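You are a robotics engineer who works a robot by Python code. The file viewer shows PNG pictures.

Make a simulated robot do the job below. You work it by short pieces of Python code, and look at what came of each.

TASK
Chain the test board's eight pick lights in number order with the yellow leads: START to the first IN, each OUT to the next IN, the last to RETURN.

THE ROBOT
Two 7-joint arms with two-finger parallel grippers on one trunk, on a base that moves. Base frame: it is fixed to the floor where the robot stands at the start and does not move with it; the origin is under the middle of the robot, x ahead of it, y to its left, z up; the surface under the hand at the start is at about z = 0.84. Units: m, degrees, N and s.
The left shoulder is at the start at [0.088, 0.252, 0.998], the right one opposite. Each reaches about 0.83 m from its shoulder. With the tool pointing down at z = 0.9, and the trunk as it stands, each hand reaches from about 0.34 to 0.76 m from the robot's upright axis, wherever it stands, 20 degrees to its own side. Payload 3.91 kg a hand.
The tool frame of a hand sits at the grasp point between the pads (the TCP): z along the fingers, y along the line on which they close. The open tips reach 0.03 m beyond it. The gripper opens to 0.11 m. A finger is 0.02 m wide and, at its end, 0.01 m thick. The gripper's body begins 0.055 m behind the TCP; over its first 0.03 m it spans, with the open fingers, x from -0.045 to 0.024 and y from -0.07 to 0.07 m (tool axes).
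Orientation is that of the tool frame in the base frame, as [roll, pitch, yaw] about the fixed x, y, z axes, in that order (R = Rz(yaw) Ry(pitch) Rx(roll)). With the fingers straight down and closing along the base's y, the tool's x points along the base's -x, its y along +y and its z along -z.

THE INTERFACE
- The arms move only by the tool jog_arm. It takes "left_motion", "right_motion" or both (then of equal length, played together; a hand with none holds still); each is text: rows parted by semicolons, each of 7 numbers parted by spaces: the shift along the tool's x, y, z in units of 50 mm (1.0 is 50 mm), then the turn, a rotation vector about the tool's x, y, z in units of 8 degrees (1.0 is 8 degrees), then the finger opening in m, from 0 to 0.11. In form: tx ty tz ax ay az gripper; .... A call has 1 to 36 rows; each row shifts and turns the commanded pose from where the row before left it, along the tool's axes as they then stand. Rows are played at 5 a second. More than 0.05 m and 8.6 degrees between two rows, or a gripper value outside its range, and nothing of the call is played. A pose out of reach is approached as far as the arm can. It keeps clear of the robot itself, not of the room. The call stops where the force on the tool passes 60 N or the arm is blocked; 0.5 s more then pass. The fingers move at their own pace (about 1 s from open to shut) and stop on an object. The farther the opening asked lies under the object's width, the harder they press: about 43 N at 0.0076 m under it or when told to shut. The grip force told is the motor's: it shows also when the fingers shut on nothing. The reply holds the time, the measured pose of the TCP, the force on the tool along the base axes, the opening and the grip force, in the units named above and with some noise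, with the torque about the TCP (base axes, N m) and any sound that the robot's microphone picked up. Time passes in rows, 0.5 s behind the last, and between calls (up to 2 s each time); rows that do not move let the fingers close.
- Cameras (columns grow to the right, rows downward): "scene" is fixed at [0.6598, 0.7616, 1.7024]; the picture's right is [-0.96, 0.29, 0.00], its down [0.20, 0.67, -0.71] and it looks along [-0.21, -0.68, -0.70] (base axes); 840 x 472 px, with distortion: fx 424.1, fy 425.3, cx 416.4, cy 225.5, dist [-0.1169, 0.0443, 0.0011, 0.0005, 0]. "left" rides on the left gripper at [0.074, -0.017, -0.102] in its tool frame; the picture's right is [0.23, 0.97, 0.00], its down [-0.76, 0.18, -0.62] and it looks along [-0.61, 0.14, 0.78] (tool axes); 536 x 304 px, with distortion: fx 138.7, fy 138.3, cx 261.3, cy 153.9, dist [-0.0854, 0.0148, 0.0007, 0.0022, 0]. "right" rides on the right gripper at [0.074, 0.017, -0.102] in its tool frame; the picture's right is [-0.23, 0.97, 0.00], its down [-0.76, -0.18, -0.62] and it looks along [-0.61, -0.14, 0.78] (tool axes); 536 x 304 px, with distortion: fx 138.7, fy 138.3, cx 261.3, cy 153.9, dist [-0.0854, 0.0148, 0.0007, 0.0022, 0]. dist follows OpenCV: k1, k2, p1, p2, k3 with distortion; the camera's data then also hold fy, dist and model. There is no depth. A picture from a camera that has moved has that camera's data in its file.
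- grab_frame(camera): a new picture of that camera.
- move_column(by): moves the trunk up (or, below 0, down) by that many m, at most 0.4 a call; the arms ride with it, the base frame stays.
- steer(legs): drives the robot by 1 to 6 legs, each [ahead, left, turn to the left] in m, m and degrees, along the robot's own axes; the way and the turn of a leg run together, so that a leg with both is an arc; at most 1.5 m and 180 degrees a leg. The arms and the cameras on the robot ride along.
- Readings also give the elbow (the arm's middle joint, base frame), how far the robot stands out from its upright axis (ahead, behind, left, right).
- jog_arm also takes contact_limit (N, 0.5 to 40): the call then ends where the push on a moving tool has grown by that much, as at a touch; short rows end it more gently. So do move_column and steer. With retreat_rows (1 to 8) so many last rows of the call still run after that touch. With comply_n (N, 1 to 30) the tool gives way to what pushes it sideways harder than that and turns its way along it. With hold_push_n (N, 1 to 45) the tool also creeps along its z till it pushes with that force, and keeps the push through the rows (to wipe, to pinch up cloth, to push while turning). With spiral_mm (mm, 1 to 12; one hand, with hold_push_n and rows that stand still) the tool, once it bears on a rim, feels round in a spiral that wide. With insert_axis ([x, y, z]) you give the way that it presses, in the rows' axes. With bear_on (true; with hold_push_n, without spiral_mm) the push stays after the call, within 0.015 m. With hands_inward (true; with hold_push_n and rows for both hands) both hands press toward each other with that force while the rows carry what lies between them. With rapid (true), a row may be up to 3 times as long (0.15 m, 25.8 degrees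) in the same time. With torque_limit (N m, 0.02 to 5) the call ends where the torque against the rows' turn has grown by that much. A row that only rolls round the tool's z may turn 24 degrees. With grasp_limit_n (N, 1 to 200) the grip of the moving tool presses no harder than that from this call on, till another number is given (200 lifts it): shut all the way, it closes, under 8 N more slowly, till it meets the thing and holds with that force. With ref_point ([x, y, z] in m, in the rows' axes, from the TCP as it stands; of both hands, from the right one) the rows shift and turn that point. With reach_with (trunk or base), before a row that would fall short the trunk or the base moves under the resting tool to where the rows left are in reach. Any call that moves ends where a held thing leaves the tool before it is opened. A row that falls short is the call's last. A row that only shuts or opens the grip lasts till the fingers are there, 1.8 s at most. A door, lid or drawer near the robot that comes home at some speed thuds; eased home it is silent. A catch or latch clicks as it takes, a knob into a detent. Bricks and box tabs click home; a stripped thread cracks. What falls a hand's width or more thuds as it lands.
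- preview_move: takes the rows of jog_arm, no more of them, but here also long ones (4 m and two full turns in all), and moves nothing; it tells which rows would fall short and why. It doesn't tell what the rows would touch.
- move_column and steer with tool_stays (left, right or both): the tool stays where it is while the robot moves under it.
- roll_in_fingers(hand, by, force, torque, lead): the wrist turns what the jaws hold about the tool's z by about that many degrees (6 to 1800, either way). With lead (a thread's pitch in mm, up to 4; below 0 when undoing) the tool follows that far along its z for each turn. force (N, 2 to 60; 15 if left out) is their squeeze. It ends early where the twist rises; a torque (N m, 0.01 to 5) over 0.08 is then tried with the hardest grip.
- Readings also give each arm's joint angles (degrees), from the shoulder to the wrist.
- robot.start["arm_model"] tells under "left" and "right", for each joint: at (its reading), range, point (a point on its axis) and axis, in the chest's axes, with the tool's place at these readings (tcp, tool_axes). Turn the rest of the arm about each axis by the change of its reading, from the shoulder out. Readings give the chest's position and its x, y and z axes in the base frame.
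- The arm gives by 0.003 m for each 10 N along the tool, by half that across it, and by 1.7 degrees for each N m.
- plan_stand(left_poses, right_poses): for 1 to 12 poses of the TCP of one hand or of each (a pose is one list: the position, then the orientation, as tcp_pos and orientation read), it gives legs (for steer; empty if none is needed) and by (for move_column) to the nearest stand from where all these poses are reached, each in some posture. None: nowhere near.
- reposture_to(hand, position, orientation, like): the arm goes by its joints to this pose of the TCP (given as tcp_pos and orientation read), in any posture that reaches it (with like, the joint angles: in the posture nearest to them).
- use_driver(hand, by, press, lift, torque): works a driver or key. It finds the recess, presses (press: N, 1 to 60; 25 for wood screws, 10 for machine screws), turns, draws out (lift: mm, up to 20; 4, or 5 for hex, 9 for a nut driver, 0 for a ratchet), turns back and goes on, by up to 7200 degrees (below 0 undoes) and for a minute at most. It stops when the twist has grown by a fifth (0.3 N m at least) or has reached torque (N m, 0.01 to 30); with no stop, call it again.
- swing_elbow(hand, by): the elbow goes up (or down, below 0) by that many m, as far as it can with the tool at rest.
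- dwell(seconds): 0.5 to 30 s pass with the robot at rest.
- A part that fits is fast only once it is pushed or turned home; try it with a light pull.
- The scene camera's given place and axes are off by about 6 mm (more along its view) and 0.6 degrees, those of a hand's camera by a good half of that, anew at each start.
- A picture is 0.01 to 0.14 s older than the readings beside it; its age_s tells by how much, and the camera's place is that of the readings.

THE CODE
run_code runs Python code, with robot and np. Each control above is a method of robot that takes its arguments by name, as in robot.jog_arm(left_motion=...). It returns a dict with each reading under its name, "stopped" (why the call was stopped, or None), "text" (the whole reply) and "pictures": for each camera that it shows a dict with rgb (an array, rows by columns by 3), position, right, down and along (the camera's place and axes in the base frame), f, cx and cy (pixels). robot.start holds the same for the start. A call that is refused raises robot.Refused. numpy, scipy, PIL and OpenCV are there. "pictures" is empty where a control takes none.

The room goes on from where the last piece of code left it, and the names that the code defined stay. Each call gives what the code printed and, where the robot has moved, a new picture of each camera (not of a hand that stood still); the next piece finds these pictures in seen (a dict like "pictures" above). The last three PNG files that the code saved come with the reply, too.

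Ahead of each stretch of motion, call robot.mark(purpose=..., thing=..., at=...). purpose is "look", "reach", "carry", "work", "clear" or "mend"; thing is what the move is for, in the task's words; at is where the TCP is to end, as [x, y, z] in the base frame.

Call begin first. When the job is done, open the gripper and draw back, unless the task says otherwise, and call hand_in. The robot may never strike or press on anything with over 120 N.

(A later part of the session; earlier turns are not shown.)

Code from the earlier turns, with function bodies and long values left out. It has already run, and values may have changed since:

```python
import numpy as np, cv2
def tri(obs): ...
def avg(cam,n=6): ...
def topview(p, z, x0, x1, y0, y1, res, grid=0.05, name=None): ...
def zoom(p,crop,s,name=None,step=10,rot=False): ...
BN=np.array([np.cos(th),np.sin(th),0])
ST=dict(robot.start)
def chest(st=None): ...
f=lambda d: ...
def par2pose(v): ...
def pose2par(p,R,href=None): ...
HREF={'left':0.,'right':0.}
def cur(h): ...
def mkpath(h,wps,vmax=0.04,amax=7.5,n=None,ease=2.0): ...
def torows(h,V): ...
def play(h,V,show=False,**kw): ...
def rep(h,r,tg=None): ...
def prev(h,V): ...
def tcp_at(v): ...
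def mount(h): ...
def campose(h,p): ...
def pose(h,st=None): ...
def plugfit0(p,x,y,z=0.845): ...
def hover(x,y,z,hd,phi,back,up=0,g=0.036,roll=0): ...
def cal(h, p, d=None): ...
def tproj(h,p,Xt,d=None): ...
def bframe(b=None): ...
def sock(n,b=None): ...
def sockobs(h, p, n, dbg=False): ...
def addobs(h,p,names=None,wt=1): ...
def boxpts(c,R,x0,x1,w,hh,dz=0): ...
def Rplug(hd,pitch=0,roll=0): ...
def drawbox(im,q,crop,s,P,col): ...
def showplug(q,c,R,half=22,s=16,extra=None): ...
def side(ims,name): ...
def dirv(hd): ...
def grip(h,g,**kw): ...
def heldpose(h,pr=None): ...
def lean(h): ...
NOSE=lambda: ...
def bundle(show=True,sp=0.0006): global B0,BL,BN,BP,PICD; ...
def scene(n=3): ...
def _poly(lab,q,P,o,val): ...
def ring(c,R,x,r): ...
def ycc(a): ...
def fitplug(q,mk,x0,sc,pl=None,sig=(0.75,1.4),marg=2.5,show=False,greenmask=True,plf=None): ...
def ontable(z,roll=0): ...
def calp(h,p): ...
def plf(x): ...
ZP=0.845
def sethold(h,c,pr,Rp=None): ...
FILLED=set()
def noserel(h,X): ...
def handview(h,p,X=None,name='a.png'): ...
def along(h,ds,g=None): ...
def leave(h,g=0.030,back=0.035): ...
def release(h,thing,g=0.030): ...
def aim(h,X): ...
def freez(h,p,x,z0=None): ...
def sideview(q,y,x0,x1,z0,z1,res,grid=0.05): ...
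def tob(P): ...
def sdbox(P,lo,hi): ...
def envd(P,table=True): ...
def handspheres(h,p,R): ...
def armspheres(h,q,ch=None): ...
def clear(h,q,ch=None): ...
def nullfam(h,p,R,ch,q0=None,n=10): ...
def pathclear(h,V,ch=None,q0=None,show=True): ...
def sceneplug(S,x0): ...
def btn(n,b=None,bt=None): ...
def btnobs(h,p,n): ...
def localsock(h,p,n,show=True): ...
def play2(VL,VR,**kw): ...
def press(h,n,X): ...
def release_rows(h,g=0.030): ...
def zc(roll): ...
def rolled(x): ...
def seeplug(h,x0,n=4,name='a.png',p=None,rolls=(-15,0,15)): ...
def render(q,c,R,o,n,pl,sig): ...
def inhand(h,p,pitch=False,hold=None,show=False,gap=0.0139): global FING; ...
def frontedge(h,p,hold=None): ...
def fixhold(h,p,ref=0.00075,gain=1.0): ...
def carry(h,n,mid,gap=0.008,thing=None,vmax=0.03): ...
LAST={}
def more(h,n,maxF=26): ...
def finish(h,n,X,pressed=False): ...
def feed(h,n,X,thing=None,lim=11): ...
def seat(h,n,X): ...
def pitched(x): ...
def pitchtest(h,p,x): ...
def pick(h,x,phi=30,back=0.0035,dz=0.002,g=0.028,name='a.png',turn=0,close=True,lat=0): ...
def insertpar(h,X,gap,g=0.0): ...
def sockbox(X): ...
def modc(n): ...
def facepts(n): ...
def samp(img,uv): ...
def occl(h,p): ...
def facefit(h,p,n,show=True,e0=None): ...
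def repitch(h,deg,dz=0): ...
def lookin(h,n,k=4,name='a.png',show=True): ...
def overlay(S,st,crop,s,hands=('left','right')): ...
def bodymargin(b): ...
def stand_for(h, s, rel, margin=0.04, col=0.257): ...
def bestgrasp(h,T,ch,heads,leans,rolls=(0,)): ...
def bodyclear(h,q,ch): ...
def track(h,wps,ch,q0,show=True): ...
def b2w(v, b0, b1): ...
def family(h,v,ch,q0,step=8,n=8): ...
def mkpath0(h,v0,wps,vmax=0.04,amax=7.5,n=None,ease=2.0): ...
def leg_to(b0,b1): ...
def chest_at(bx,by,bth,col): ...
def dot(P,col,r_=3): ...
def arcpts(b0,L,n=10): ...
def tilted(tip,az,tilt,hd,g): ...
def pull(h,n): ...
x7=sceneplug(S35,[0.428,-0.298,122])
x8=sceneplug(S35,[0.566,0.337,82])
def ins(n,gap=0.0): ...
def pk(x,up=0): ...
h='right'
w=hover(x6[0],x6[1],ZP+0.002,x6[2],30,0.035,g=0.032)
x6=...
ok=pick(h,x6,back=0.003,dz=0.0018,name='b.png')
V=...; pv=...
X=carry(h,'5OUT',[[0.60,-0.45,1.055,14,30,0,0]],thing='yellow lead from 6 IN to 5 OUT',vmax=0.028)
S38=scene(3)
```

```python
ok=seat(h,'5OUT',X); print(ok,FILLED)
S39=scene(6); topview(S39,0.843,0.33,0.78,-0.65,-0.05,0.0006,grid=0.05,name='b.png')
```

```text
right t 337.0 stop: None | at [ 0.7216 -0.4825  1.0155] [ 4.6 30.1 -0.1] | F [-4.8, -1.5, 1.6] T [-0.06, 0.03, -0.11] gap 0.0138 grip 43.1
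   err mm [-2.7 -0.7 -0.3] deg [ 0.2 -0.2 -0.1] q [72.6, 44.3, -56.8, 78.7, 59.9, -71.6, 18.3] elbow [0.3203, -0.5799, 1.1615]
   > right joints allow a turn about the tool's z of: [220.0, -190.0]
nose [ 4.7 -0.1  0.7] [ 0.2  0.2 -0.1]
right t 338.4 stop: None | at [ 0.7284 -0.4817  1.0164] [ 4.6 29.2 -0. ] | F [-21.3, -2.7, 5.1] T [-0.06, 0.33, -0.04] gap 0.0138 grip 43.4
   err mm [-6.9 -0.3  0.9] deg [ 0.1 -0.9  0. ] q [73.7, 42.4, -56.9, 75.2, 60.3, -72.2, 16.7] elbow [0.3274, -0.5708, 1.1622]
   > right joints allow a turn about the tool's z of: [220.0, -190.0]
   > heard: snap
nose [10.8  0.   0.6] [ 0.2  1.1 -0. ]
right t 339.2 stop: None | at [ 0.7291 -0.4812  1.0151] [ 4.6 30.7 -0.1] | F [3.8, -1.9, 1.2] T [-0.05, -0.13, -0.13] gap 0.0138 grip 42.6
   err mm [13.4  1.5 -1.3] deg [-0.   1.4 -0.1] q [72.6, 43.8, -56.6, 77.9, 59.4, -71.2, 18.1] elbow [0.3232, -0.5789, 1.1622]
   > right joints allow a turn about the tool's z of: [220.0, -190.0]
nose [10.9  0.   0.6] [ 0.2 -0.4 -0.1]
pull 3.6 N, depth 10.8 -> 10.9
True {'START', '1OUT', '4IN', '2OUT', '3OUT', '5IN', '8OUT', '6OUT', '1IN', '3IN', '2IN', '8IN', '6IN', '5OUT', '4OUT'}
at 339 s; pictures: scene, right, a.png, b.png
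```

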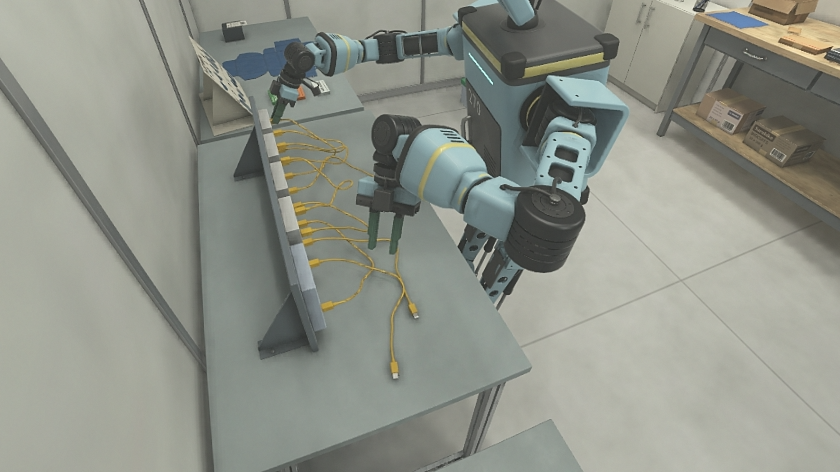

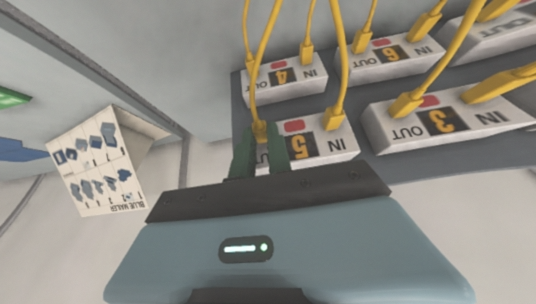

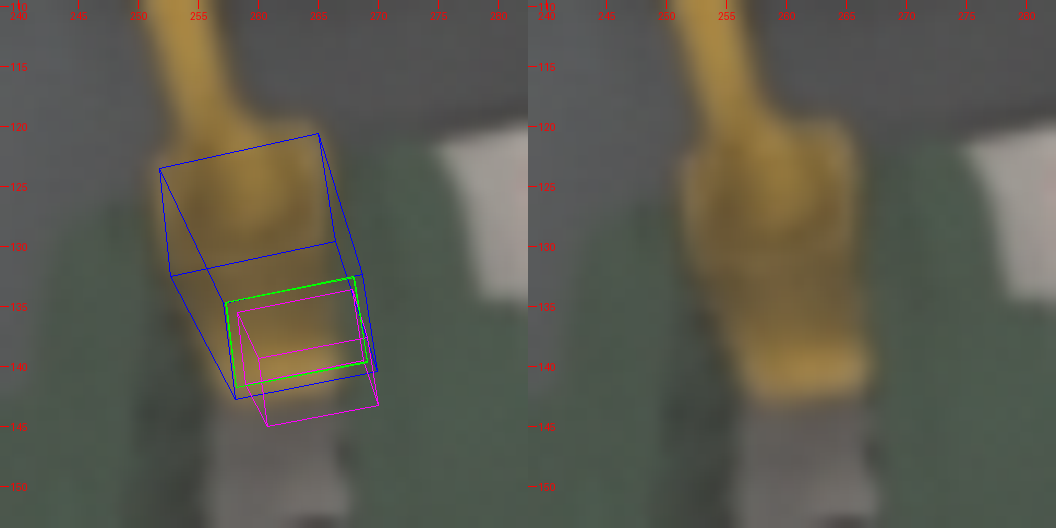

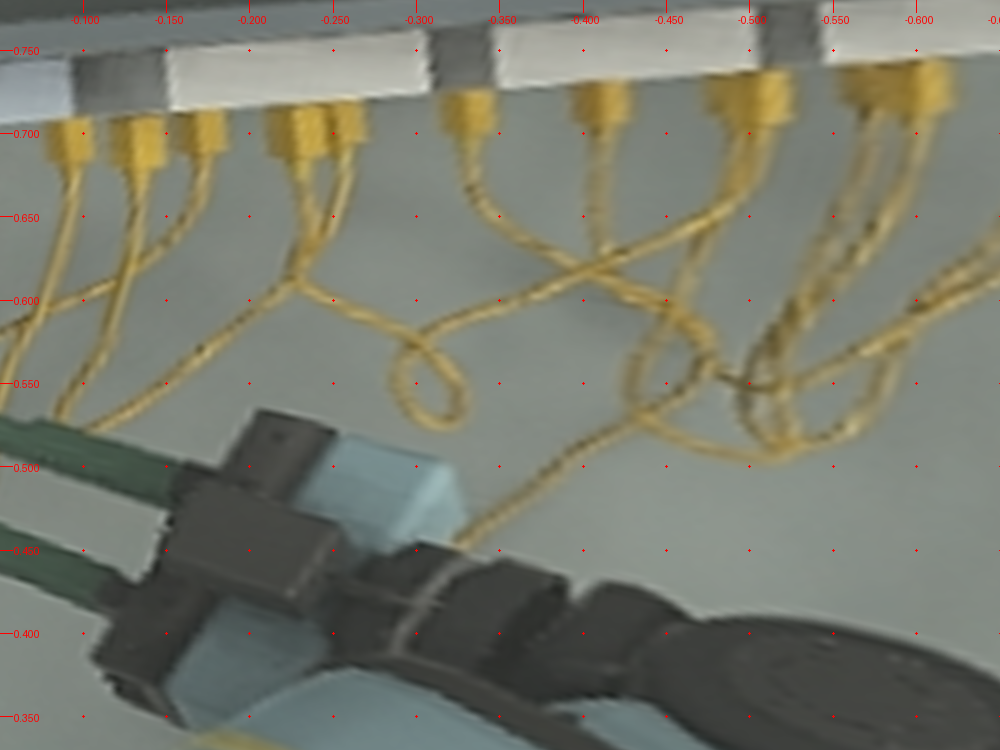

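```python
release(h,'yellow lead in 5 OUT')
V=mkpath(h,[leave(h),[0.60,-0.43,1.08,30,29,0,0.032],[0.455,-0.33,0.99,85,29,0,0.032]],amax=8.0); print(len(V)); pv=prev(h,V); pathclear(h,V)
if 'every row' in pv['text']:
    robot.mark(purpose='reach',thing='free plug of the yellow lead in 6 OUT',at=tcp_at([x7[0],x7[1],ZP,x7[2],30,0]))
    r=play(h,V)
    p=avg(h,4); q=cal(h,p); PR7=q; S40=scene(6)
    zoom(q,(60,0,340,190),5,'a.png',step=20); zoom(S40,(270,110,390,200),9,'b.png',step=10)
```

```text
right t 339.7 stop: None | at [ 0.7273 -0.4814  1.014 ] [ 4.4 30.2  0. ] | F [0.3, -0.9, 0.6] T [0.03, 0.0, 0.0] gap 0.0296 grip 0.0
   err mm [-3.3 -0.3 -1.1] deg [-0.2 -0.5  0.2] q [72.7, 43.5, -56.6, 77.6, 59.6, -71.5, 18.1] elbow [0.3239, -0.5776, 1.1585]
   > right joints allow a turn about the tool's z of: [220.0, -190.0]
14
preview: every row is in reach
least clearance 0.071 (part 31, row 0 of 14), worst ik 0.0001 [ 57.  63. -56. 122.  92. -73. -39.]
right t 342.9 stop: None | at [ 0.4527 -0.3308  0.989 ] [85.4 28.7  0. ] | F [-0.1, 0.4, -0.1] T [0.01, -0.01, 0.02] gap 0.032 grip 0.0
   err mm [-2.3 -0.8 -1. ] deg [ 0.4 -0.3  0. ] q [57.7, 63.7, -56.4, 122.5, 91.8, -73.0, -39.2] elbow [0.2159, -0.6475, 1.1581]
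   > right joints allow a turn about the tool's z of: [210.0, -130.0]
at 343 s; pictures: scene, right, a.png, b.png
```

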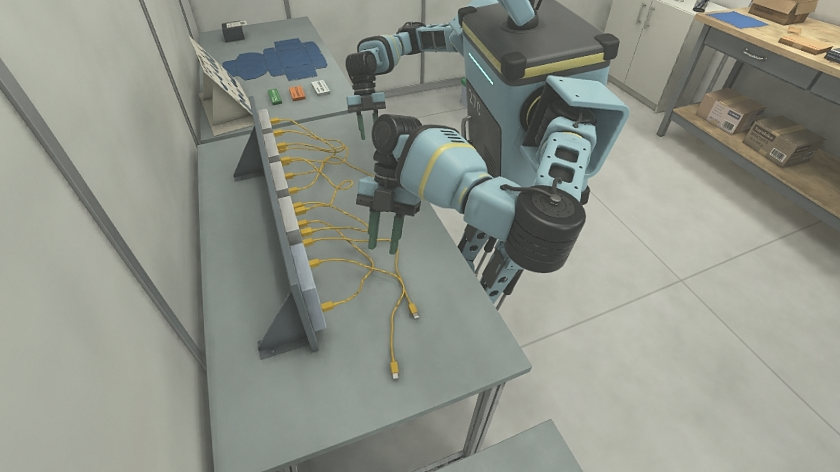

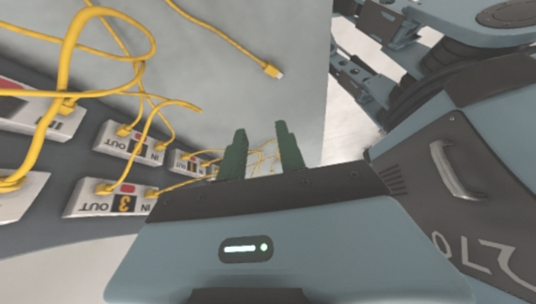

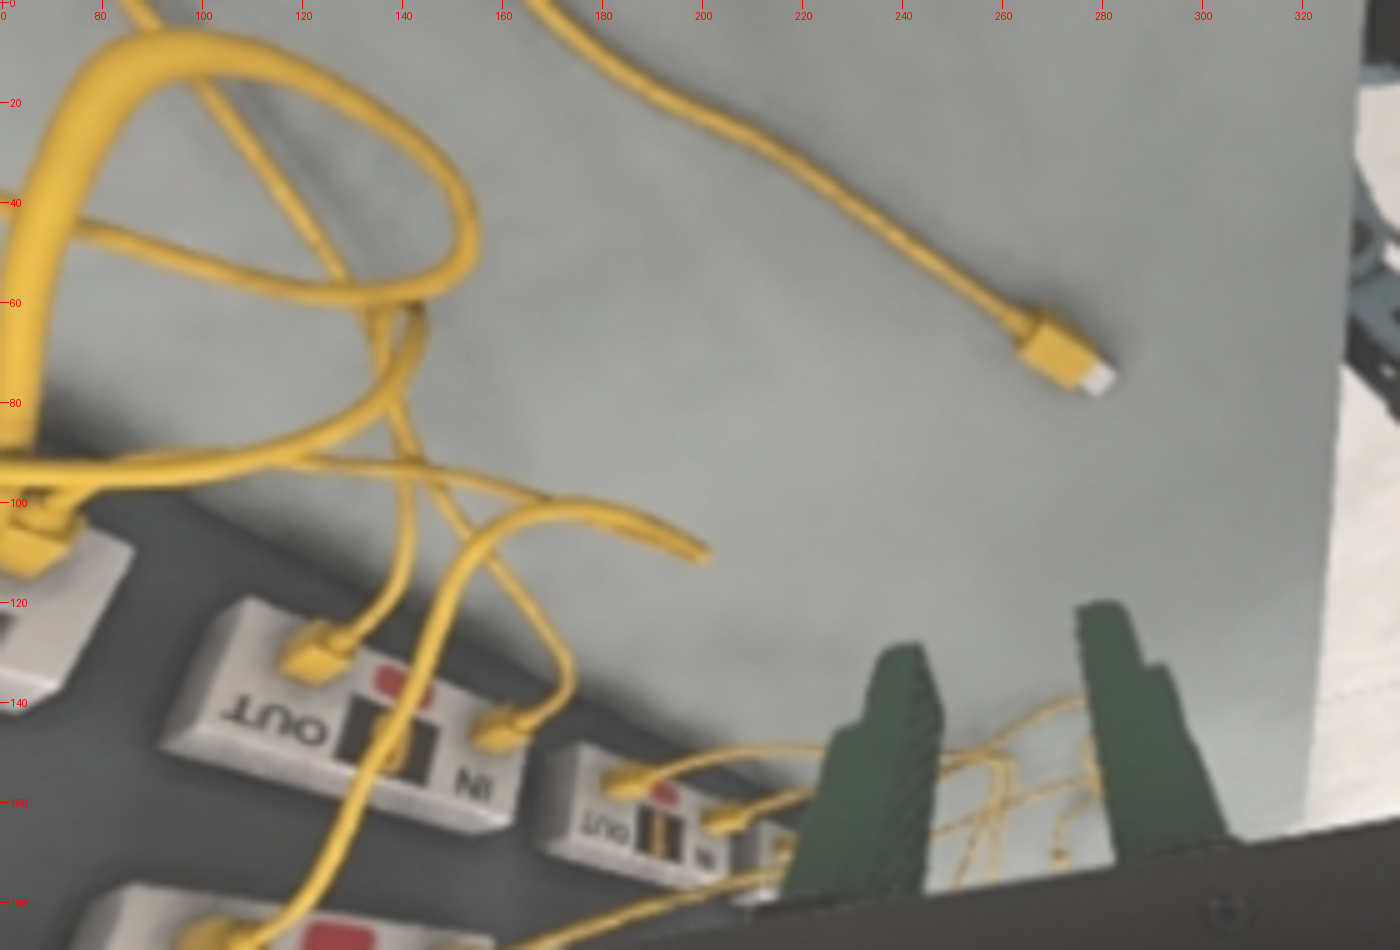

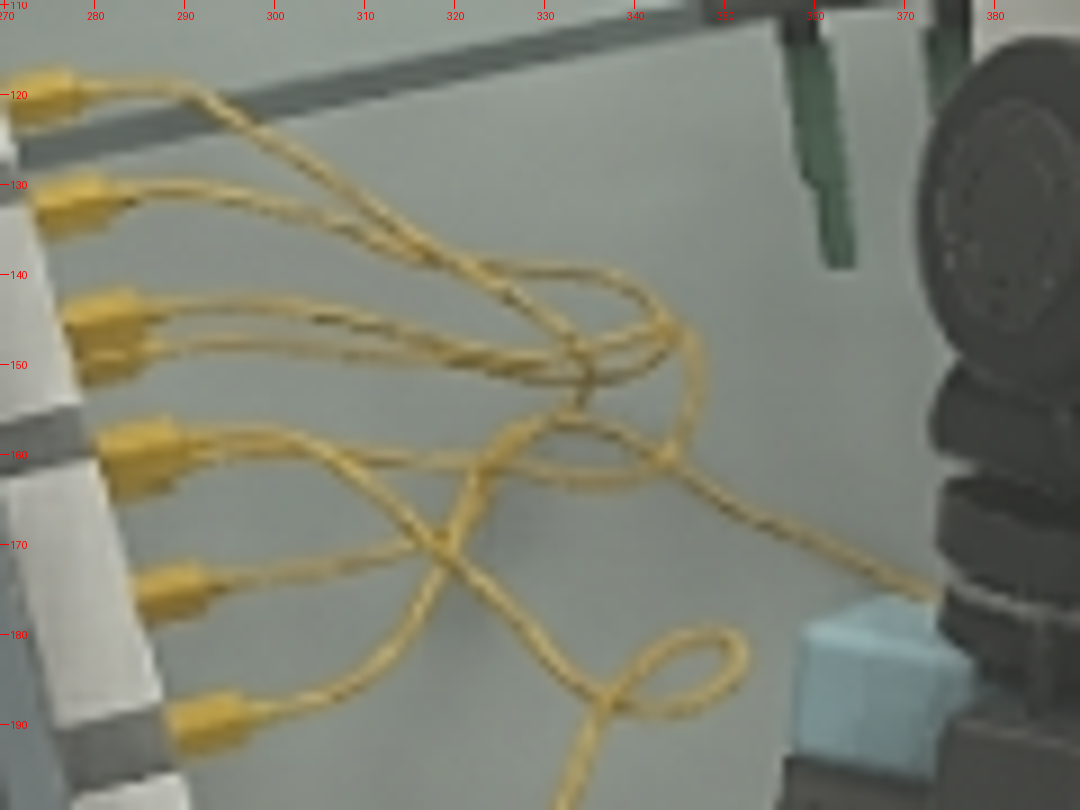

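```python
q=PR7
t5=tri([(q,np.array([153,47.])),(S40,np.array([344,146.]))]); print(t5)
for uv in [(347,152),(346,147),(345,158),(343,161)]: print(uv,tri([(q,np.array([201,111.])),(S40,np.array(uv,float))]))
print(tri([(q,np.array([143,64.])),(S40,np.array([335,152.]))]))
x7,p7=seeplug(h,x7,p=p,name=None)
# cord curves by matching along epipolar lines
def curve3d(hp,sp):
    sp=np.array(sp,float); t=np.linspace(0,len(sp)-1,200); SP=np.c_[np.interp(t,range(len(sp)),sp[:,0]),np.interp(t,range(len(sp)),sp[:,1])]
    out=[]
    for u in hp:
        best=min((tri([(q,np.array(u,float)),(S40,s_)]) for s_ in SP),key=lambda r:np.abs(r[1]).sum()); out.append(best[0]); print(u,np.round(best[0],3),np.round(np.abs(best[1]).sum(),2))
    return np.array(out)
print('link4 upper'); c4u=curve3d([(150,118),(160,104),(175,101),(190,105)],[(300,144),(310,146),(320,149),(330,150),(338,147),(344,145),(347,150)])
print('link4 lower'); c4l=curve3d([(140,92),(160,97),(185,105)],[(300,159),(315,161),(330,163),(340,163),(345,159),(347,153)])
print('link5'); c5=curve3d([(95,10),(130,19),(150,35),(150,55),(125,58)],[(310,135),(320,139),(333,139),(340,141),(344,146),(340,150),(333,152),(320,150)])
```

```text
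(array([ 0.5256, -0.4133,  0.9177]), [[2.48, -0.5], [-0.63, -0.3]])
(347, 152) (array([ 0.5253, -0.3408,  0.9411]), [[0.22, -0.07], [-0.09, -0.03]])
(346, 147) (array([ 0.5218, -0.35  ,  0.9513]), [[-2.97, 1.0], [1.12, 0.4]])
(345, 158) (array([ 0.5352, -0.3293,  0.9283]), [[0.26, -0.08], [-0.11, -0.04]])
(343, 161) (array([ 0.5419, -0.3235,  0.9218]), [[-0.68, 0.22], [0.32, 0.11]])
(array([ 0.5579, -0.4024,  0.9081]), [[1.74, -0.42], [-0.49, -0.28]])
plug [  0.4289  -0.2949 127.5112   0.    ] rms 3.2 | flat 3.2, rolled [(0, np.float64(3.3)), (0, np.float64(3.3)), (1, np.float64(3.1))]
link4 upper
(150, 118) [ 0.586 -0.364  0.947] 0.1
(160, 104) [ 0.561 -0.372  0.941] 0.13
(175, 101) [ 0.537 -0.371  0.946] 0.05
(190, 105) [ 0.526 -0.36   0.946] 0.05
link4 lower
(140, 92) [ 0.609 -0.374  0.9  ] 0.31
(160, 97) [ 0.589 -0.357  0.903] 0.18
(185, 105) [ 0.562 -0.335  0.911] 0.23
link5
(95, 10) [ 0.541 -0.447  0.921] 0.23
(130, 19) [ 0.545 -0.432  0.89 ] 0.17
(150, 35) [ 0.524 -0.421  0.914] 0.01
(150, 55) [ 0.545 -0.407  0.907] 0.12
(125, 58) [ 0.544 -0.422  0.938] 0.32
at 343 s; pictures: none, as the robot has not moved
```

```python
w=hover(x7[0],x7[1],ZP+0.002,x7[2]-7,30,0.02,up=0.012,g=0.032)
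V=mkpath(h,[[0.437,-0.312,0.92,110,30,0,0.032],w],amax=8.0,vmax=0.03); print(len(V)); pv=prev(h,V); pathclear(h,V)
if 'every row' in pv['text']:
    r=play(h,V)
    x7,p7=seeplug(h,x7,name='b.png')
    ok=pick(h,x7,back=0.003,dz=0.0018,turn=-6); print(ok)
    S41=scene(4); zoom(S41,(270,100,400,200),8,'c.png',step=10)
```

```text
7
preview: every row is in reach
least clearance 0.093 (part 37, row 6 of 7), worst ik 0.0001 [ 54.  50. -66. 106.  90. -79. -79.]
right t 344.6 stop: None | at [ 0.4353 -0.3026  0.8764] [120.3  30.   -0.5] | F [0.1, 0.4, 0.2] T [0.03, 0.01, 0.0] gap 0.032 grip 0.1
   err mm [1.3 0.9 0.1] deg [-0.2  0.  -0.5] q [53.0, 50.1, -64.6, 105.8, 90.0, -79.4, -79.0] elbow [0.2543, -0.6005, 1.0985]
   > right joints allow a turn about the tool's z of: [250.0, -90.0]
plug [  0.4266  -0.2926 126.7604   0.    ] rms 3.4 | flat 3.4, rolled [(0, np.float64(3.5)), (0, np.float64(3.4)), (1, np.float64(3.4))]
right t 346.5 stop: None | at [ 0.428  -0.2962  0.8458] [120.8  30.1  -0.1] | F [0.4, 0.4, -0.3] T [0.02, -0.02, 0.02] gap 0.028 grip 0.1
   err mm [-0.3 -1.2 -1. ] deg [ 0.   0.1 -0.1] q [51.5, 48.6, -67.6, 103.8, 88.0, -76.4, -80.2] elbow [0.2569, -0.5914, 1.0894]
   > right joints allow a turn about the tool's z of: [250.0, -90.0]
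plug [  0.4273  -0.2951 126.4598   0.    ] rms 4.0 | flat 4.0, rolled [(0, np.float64(4.0))]
plug from tips mm: along 1.3 left 0.0 up -0.8, turn -0.3
right t 347.1 stop: None | at [ 0.4281 -0.2962  0.8459] [120.8  30.1  -0.1] | F [0.6, -0.6, 0.6] T [0.01, -0.02, 0.04] gap 0.0138 grip 42.7
   > left_mean force: [0.32, -0.15, -0.09]
   > right_mean force: [-0.07, 0.28, 0.19]
   > right joints allow a turn about the tool's z of: [250.0, -90.0]
hold [-0.8  0.  31.3] lean 30.1
front edge after closing -0.26 mm
True
at 347 s; pictures: scene, right, b.png, a.png, c.png
```

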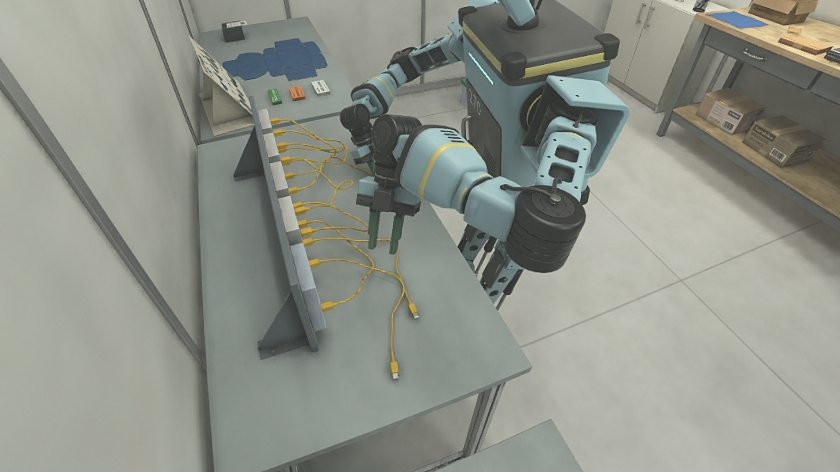

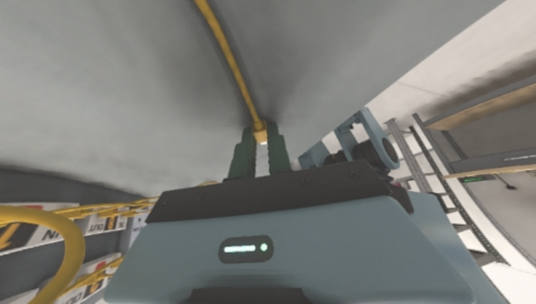

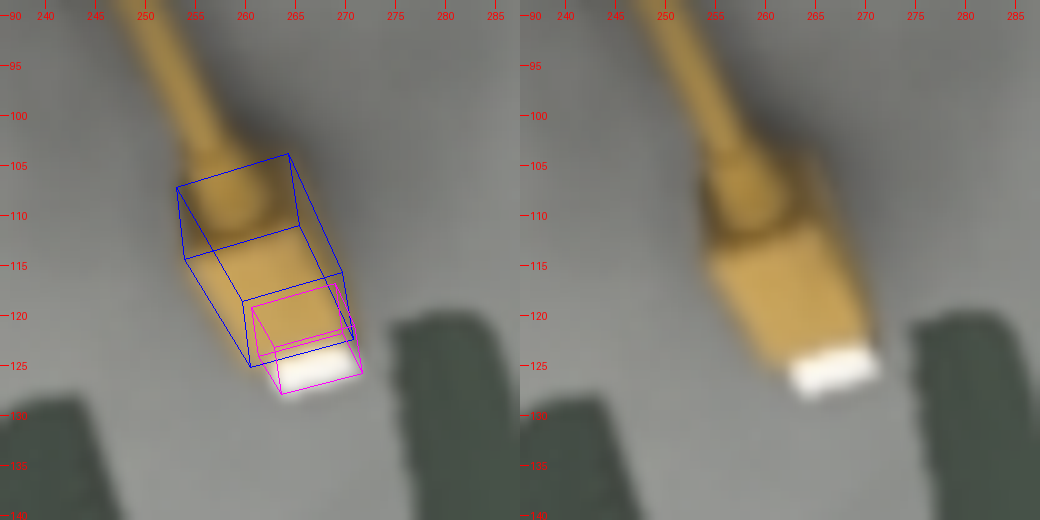

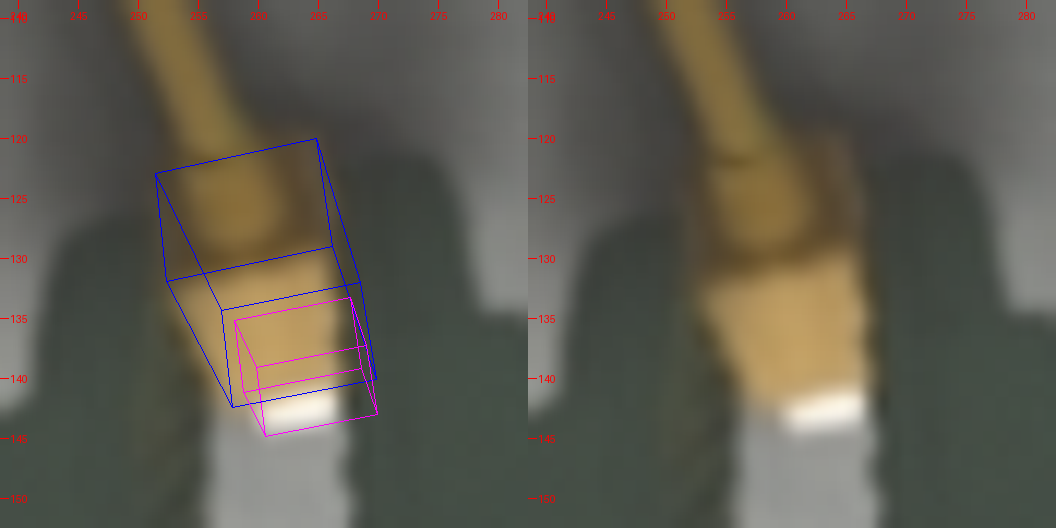

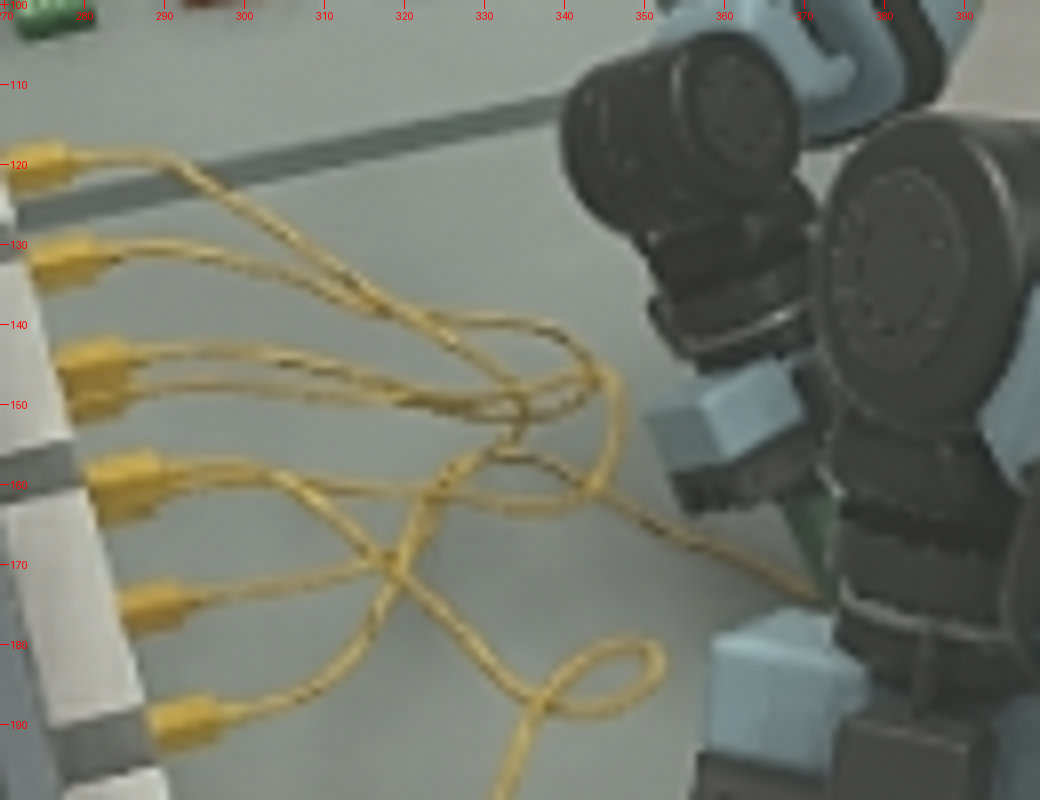

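```python
robot.mark(purpose='carry',thing='yellow lead from 6 OUT to 7 IN',at=tcp_at(insertpar(h,sock('7IN'),-0.012)))
V=mkpath(h,[[0.412,-0.235,0.872,110,30,0,0],[0.42,-0.135,0.925,88,30,0,0],[0.465,-0.10,1.04,48,30,0,0]],vmax=0.028); print(len(V)); pv=prev(h,V); out,q_=pathclear(h,V); print(bodyclear(h,q_,chest()))
if 'every row' in pv['text']:
    r=play(h,V)
    S42=scene(3); zoom(S42,(260,100,420,260),6,'a.png',step=20)
```

```text
14
preview: every row is in reach
least clearance 0.065 (part 37, row 0 of 14), worst ik 0.0001 [ 62.  19. -61. 128.  50. -98.  36.]
0.10620114359585807
right t 350.2 stop: None | at [ 0.4655 -0.098   1.0395] [48.2 29.9 -0.1] | F [0.0, -1.0, -0.5] T [-0.01, -0.03, 0.04] gap 0.0138 grip 42.6
   err mm [ 0.5  2.  -0.5] deg [ 0.2 -0.1 -0.1] q [61.6, 17.6, -60.5, 128.1, 49.4, -98.9, 34.8] elbow [0.3667, -0.4462, 1.0737]
   > right joints allow a turn about the tool's z of: [150.0, -330.0]
at 351 s; pictures: scene, right, a.png
```

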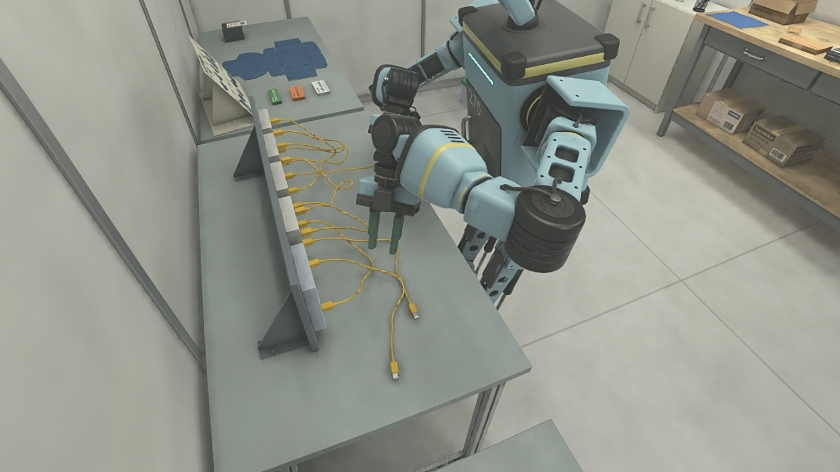

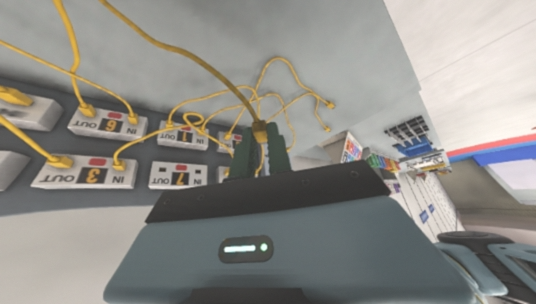

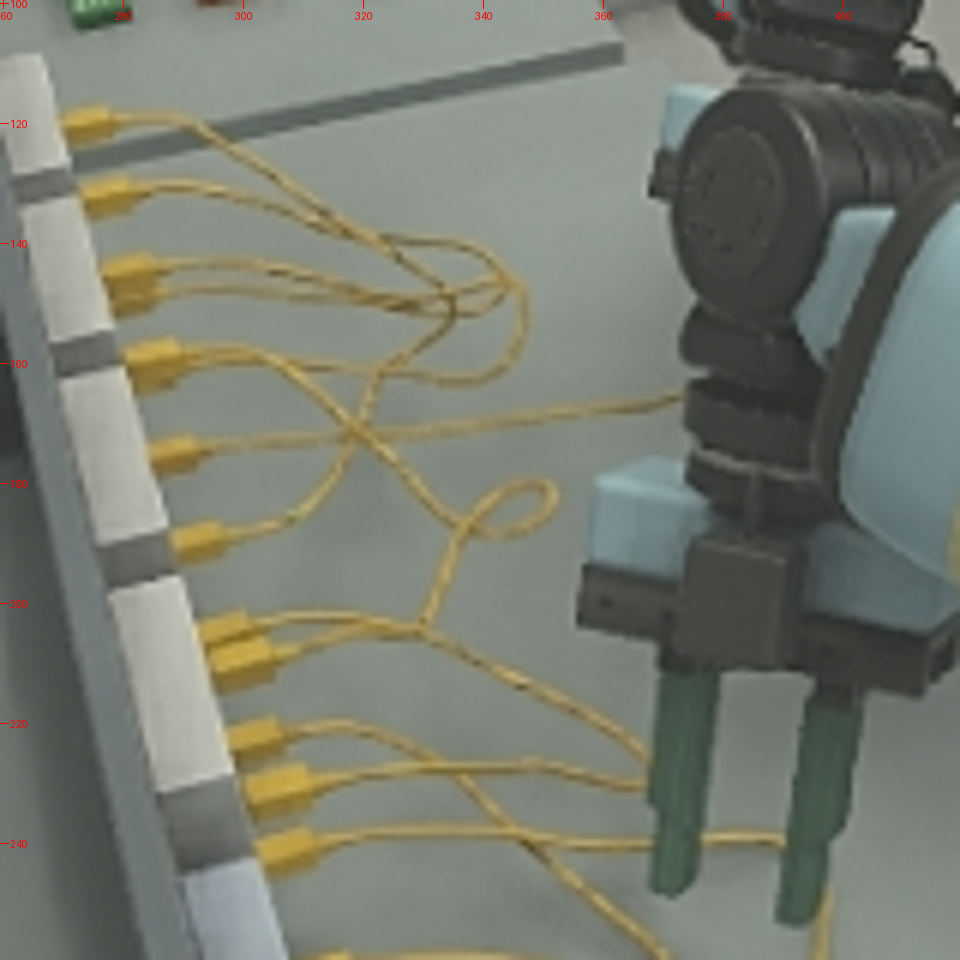

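```python
X=carry(h,'7IN',[[0.58,-0.11,1.05,16,30,0,0]],thing='yellow lead from 6 OUT to 7 IN',vmax=0.028)
S43=scene(3); zoom(S43,(260,110,400,250),7,'b.png',step=20)
```

```text
11 rows
preview: every row is in reach
least clearance 0.074 (part 31, row 10 of 11), worst ik 0.0002 [ 70.   3. -60.  82.  31. -93.  51.]
right t 353.3 stop: None | at [ 0.6791 -0.11    1.0139] [ 4.2 30.  -0.1] | F [0.1, 0.7, -0.4] T [-0.03, -0.05, 0.01] gap 0.0138 grip 43.4
   err mm [-1.  -0.8 -0.3] deg [-0.2 -0.1 -0.1] q [69.8, 2.4, -59.8, 82.3, 31.0, -93.0, 51.0] elbow [0.4062, -0.3599, 1.1107]
   > right joints allow a turn about the tool's z of: [120.0, -250.0]
faces [('8', 3840), ('1', 4181), ('6', 3010), ('4', 1920), ('2', 5872), ('7', 5100), ('3', 3311), ('5', 2147)] shift mm [ 2.4  0.3 -0.4] rms 0.28
nose [-11.5  -0.9   0.1] [-0.2  0.1 -0.1]
front edge off by -0.40 mm
at 353 s; pictures: scene, right, a.png, b.png
```

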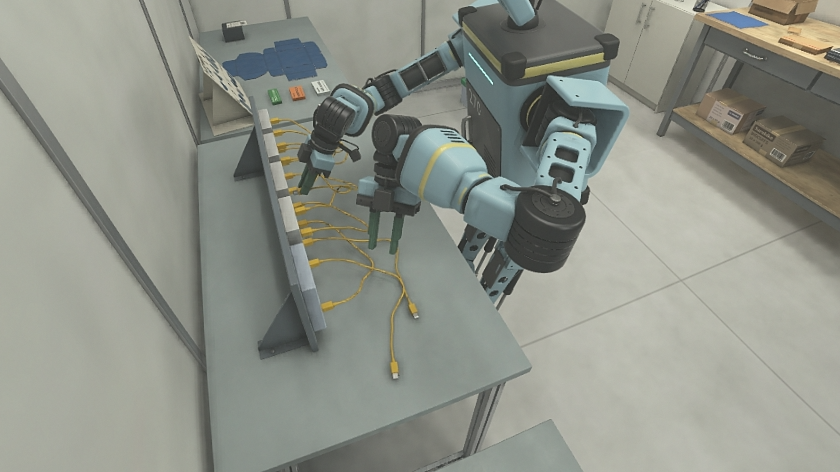

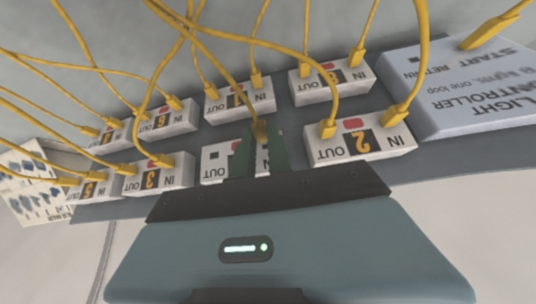

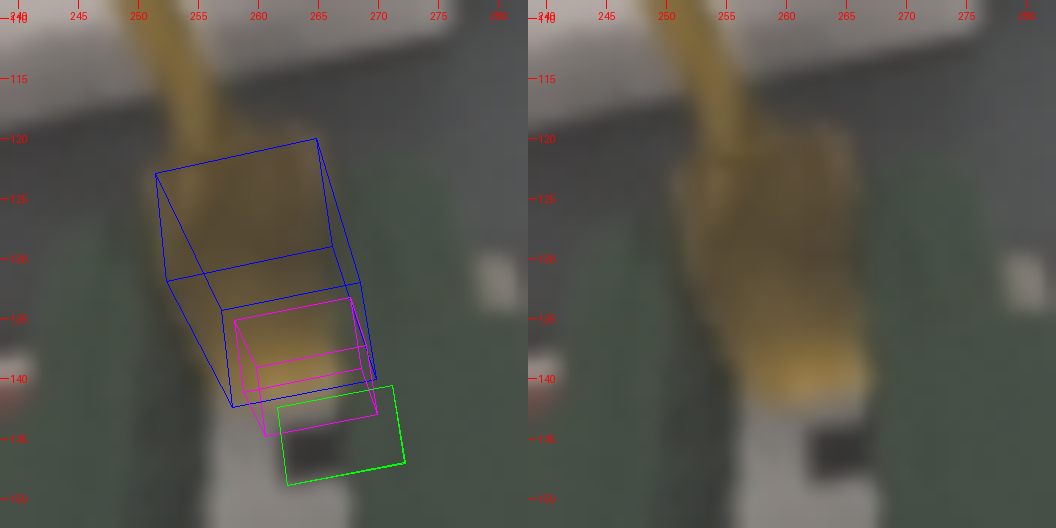

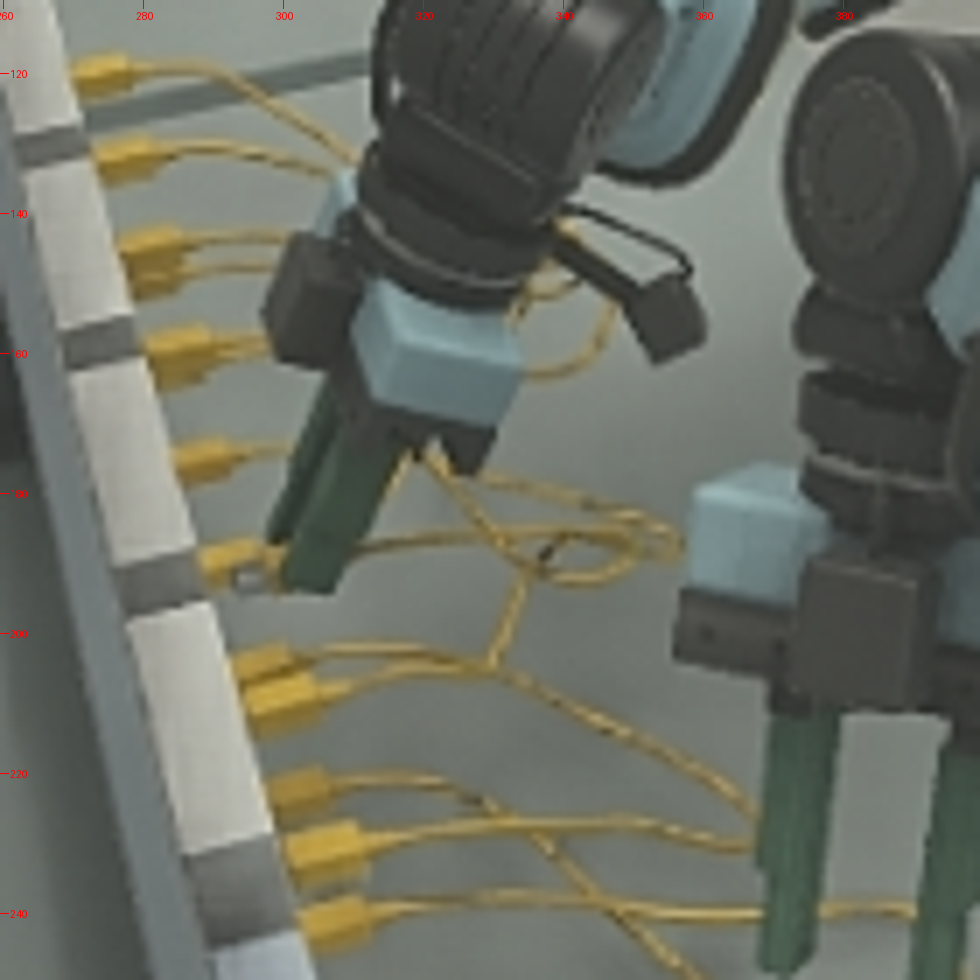

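```python
fixhold(h,LAST['p'],gain=0.7)
ok=seat(h,'7IN',X); print(ok,FILLED)
S44=scene(6); topview(S44,0.843,0.38,0.78,-0.15,0.42,0.0006,grid=0.05,name='b.png')
```

```text
height in hand corrected by -0.28 mm
right t 355.1 stop: None | at [ 0.695  -0.1065  1.0144] [ 4.2 29.8 -0.2] | F [-7.1, -1.0, 4.4] T [-0.04, -0.02, -0.01] gap 0.0138 grip 42.7
   err mm [-2.   1.3  0.3] deg [-0.1 -0.3 -0.2] q [71.1, 0.8, -59.3, 77.1, 31.2, -90.7, 49.0] elbow [0.4085, -0.3511, 1.121]
   > right joints allow a turn about the tool's z of: [130.0, -240.0]
nose [ 4.5 -0.   0.2] [-0.1  0.3 -0.2]
right t 356.4 stop: None | at [ 0.7007 -0.1066  1.0146] [ 4.3 28.6 -0.3] | F [-26.4, -4.4, 2.7] T [-0.1, 0.51, -0.06] gap 0.0138 grip 43.2
   err mm [-8.3 -1.1  0.2] deg [ 0.1 -1.2 -0.2] q [72.3, -0.7, -58.9, 72.9, 32.2, -90.1, 47.2] elbow [0.4088, -0.3417, 1.1268]
   > right joints allow a turn about the tool's z of: [130.0, -240.0]
   > heard: snap
nose [10.6  0.1  0.1] [-0.1  1.5 -0.3]
right t 357.2 stop: None | at [ 0.7013 -0.1058  1.0159] [ 4.3 30.5 -0. ] | F [8.1, 2.8, 0.1] T [0.02, -0.23, 0.08] gap 0.0138 grip 43.0
   err mm [15.7  1.9  1.3] deg [0.  1.9 0.3] q [71.0, 0.7, -59.1, 76.8, 30.6, -90.0, 48.6] elbow [0.4063, -0.3494, 1.1187]
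   > right joints allow a turn about the tool's z of: [130.0, -240.0]
nose [10.4  0.1  0.2] [-0.1 -0.4 -0. ]
pull 8.3 N, depth 10.6 -> 10.4
True {'START', '1OUT', '4IN', '2OUT', '3OUT', '5IN', '8OUT', '6OUT', '1IN', '3IN', '2IN', '8IN', '6IN', '5OUT', '7IN', '4OUT'}
at 357 s; pictures: scene, right, a.png, b.png
```

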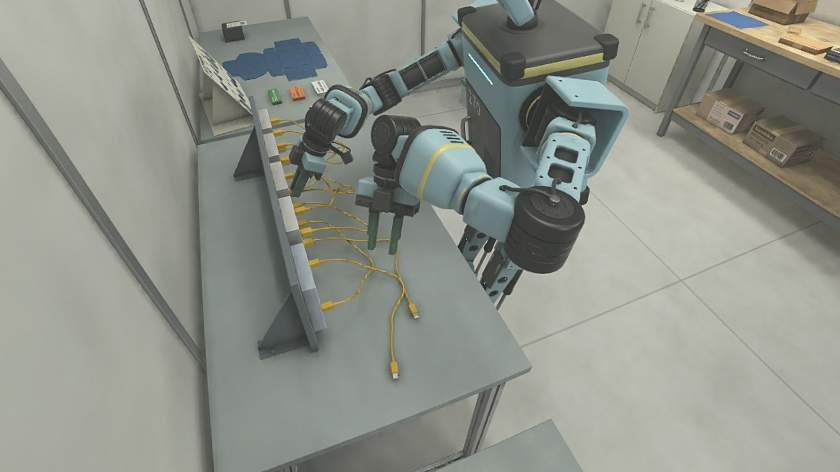

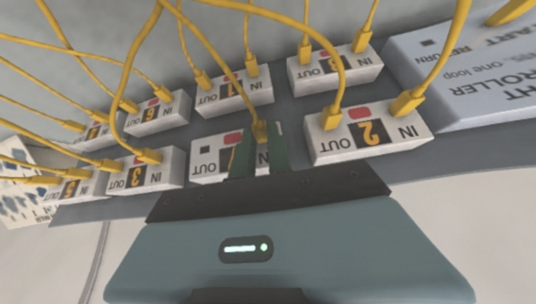

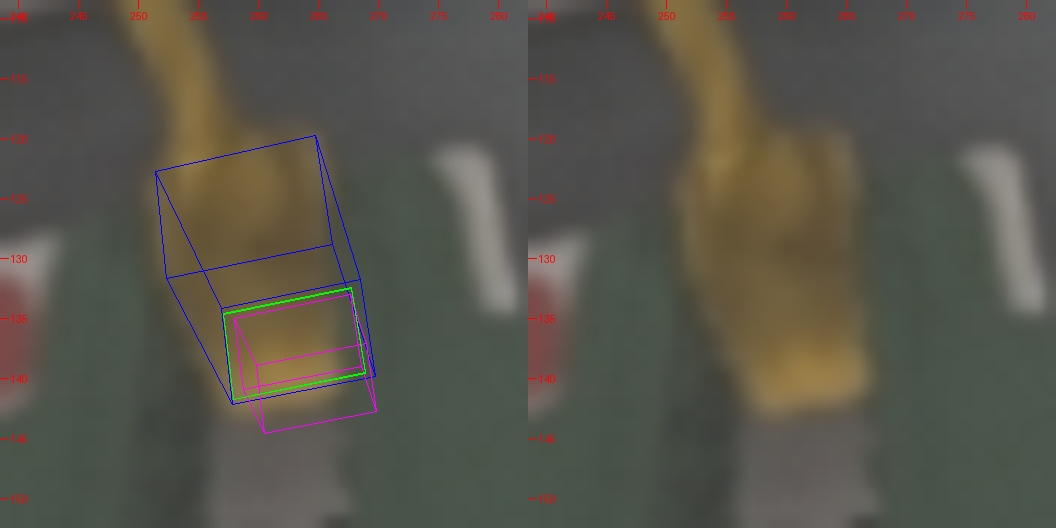

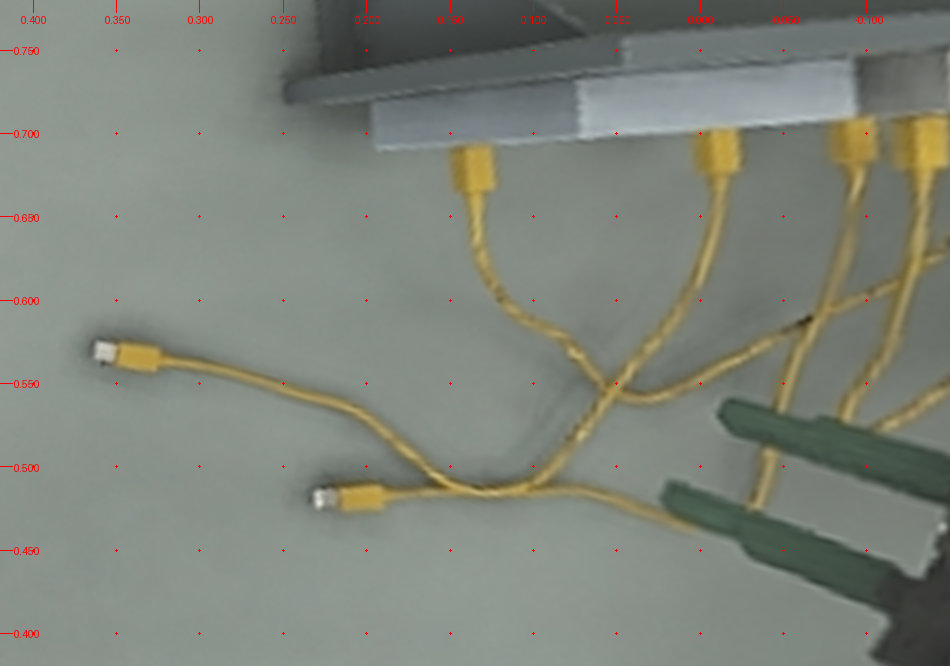

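```python
def pull(h,n):
    F=-np.array(ST[h+'_contact_force'])@BN; d=-(max(F,0)+4.5)*(0.00052 if h=='left' else 0.00046)-(0.0006 if h=='left' else 0)
    r=play(h,along(h,[d/2,d]))
    X,p=lookin(h,n,2,show=False); return np.array(r[h+'_contact_force'])@BN,noserel(h,X)[0][0]
x8=sceneplug(S44,x8)
release('right','yellow lead in 7 IN')
VR=mkpath('right',[leave('right'),[0.62,-0.20,1.10,0,27,0,0.032],[0.52,-0.47,1.11,-18,22,0,0.032]]); pr_=prev('right',VR); pathclear('right',VR)
h='left'
w=hover(x8[0],x8[1],ZP+0.002,x8[2],30,0.035,g=0.032)
VL=mkpath(h,[[0.556,0.295,0.96,74,30,0,0.032],w],n=len(VR)); pv=prev(h,VL); pathclear(h,VL)
if 'every row' in pv['text'] and 'every row' in pr_['text']:
    robot.mark(purpose='reach',thing='free plug of the yellow lead in 8 IN',at=tcp_at([x8[0],x8[1],ZP,x8[2],30,0]))
    r=play2(VL,VR)
    x8,p8=seeplug(h,x8)
```

```text
scene plug [ 0.5672  0.3423 81.5514] 4.9
right t 358.1 stop: None | at [ 0.7009 -0.1077  1.0131] [ 4.3 29.9  0.1] | F [0.2, 0.1, 0.3] T [-0.03, -0.02, 0.01] gap 0.0296 grip 0.0
   err mm [-3.7 -2.1 -2.8] deg [ 0.  -0.6  0.2] q [71.4, 0.8, -59.8, 75.7, 31.9, -89.3, 48.8] elbow [0.4056, -0.3515, 1.1217]
   > right joints allow a turn about the tool's z of: [130.0, -240.0]
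preview: every row is in reach
least clearance 0.068 (part 31, row 0 of 14), worst ik 0.0002 [  62.   58.  -35.  123.   65. -109.   59.]
preview: every row is in reach
least clearance 0.064 (part 22, row 13 of 14), worst ik 0.0001 [  85.   60. -106.  102. -125.   86.  -42.]
left t 361.3 stop: None | at [0.5629 0.3259 0.879 ] [81.5 30.   0.1] | F [0.3, -1.4, 0.8] T [0.01, 0.03, -0.01] gap 0.0316 grip 0.0
   err mm [-1.7  0.8  1.6] deg [-0.1 -0.   0.1] q [83.8, 60.4, -104.7, 102.6, -125.3, 87.1, -42.1] elbow [0.3495, 0.4128, 1.2033]
   > left joints allow a turn about the tool's z of: [140.0, -220.0]
   > right joints allow a turn about the tool's z of: [110.0, -230.0]
right t 361.3 stop: None | at [ 0.522  -0.4708  1.1129] [-17.8  21.9   0. ] | F [-0.5, -0.4, 0.8] T [0.0, 0.0, -0.02] gap 0.032 grip 0.2
   err mm [ 2.  -0.8  2.9] deg [ 0.2 -0.1  0. ] q [78.4, 65.1, -55.1, 122.5, 71.5, -99.4, 63.1] elbow [0.2366, -0.6506, 1.2161]
   > left joints allow a turn about the tool's z of: [140.0, -220.0]
   > right joints allow a turn about the tool's z of: [110.0, -230.0]
plug [ 0.5648  0.3426 81.1708  0.    ] rms 3.7 | flat 3.7, rolled [(-3, np.float64(3.6)), (-2, np.float64(3.6)), (11, np.float64(4.6))]
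at 361 s; pictures: scene, right, left, a.png
```

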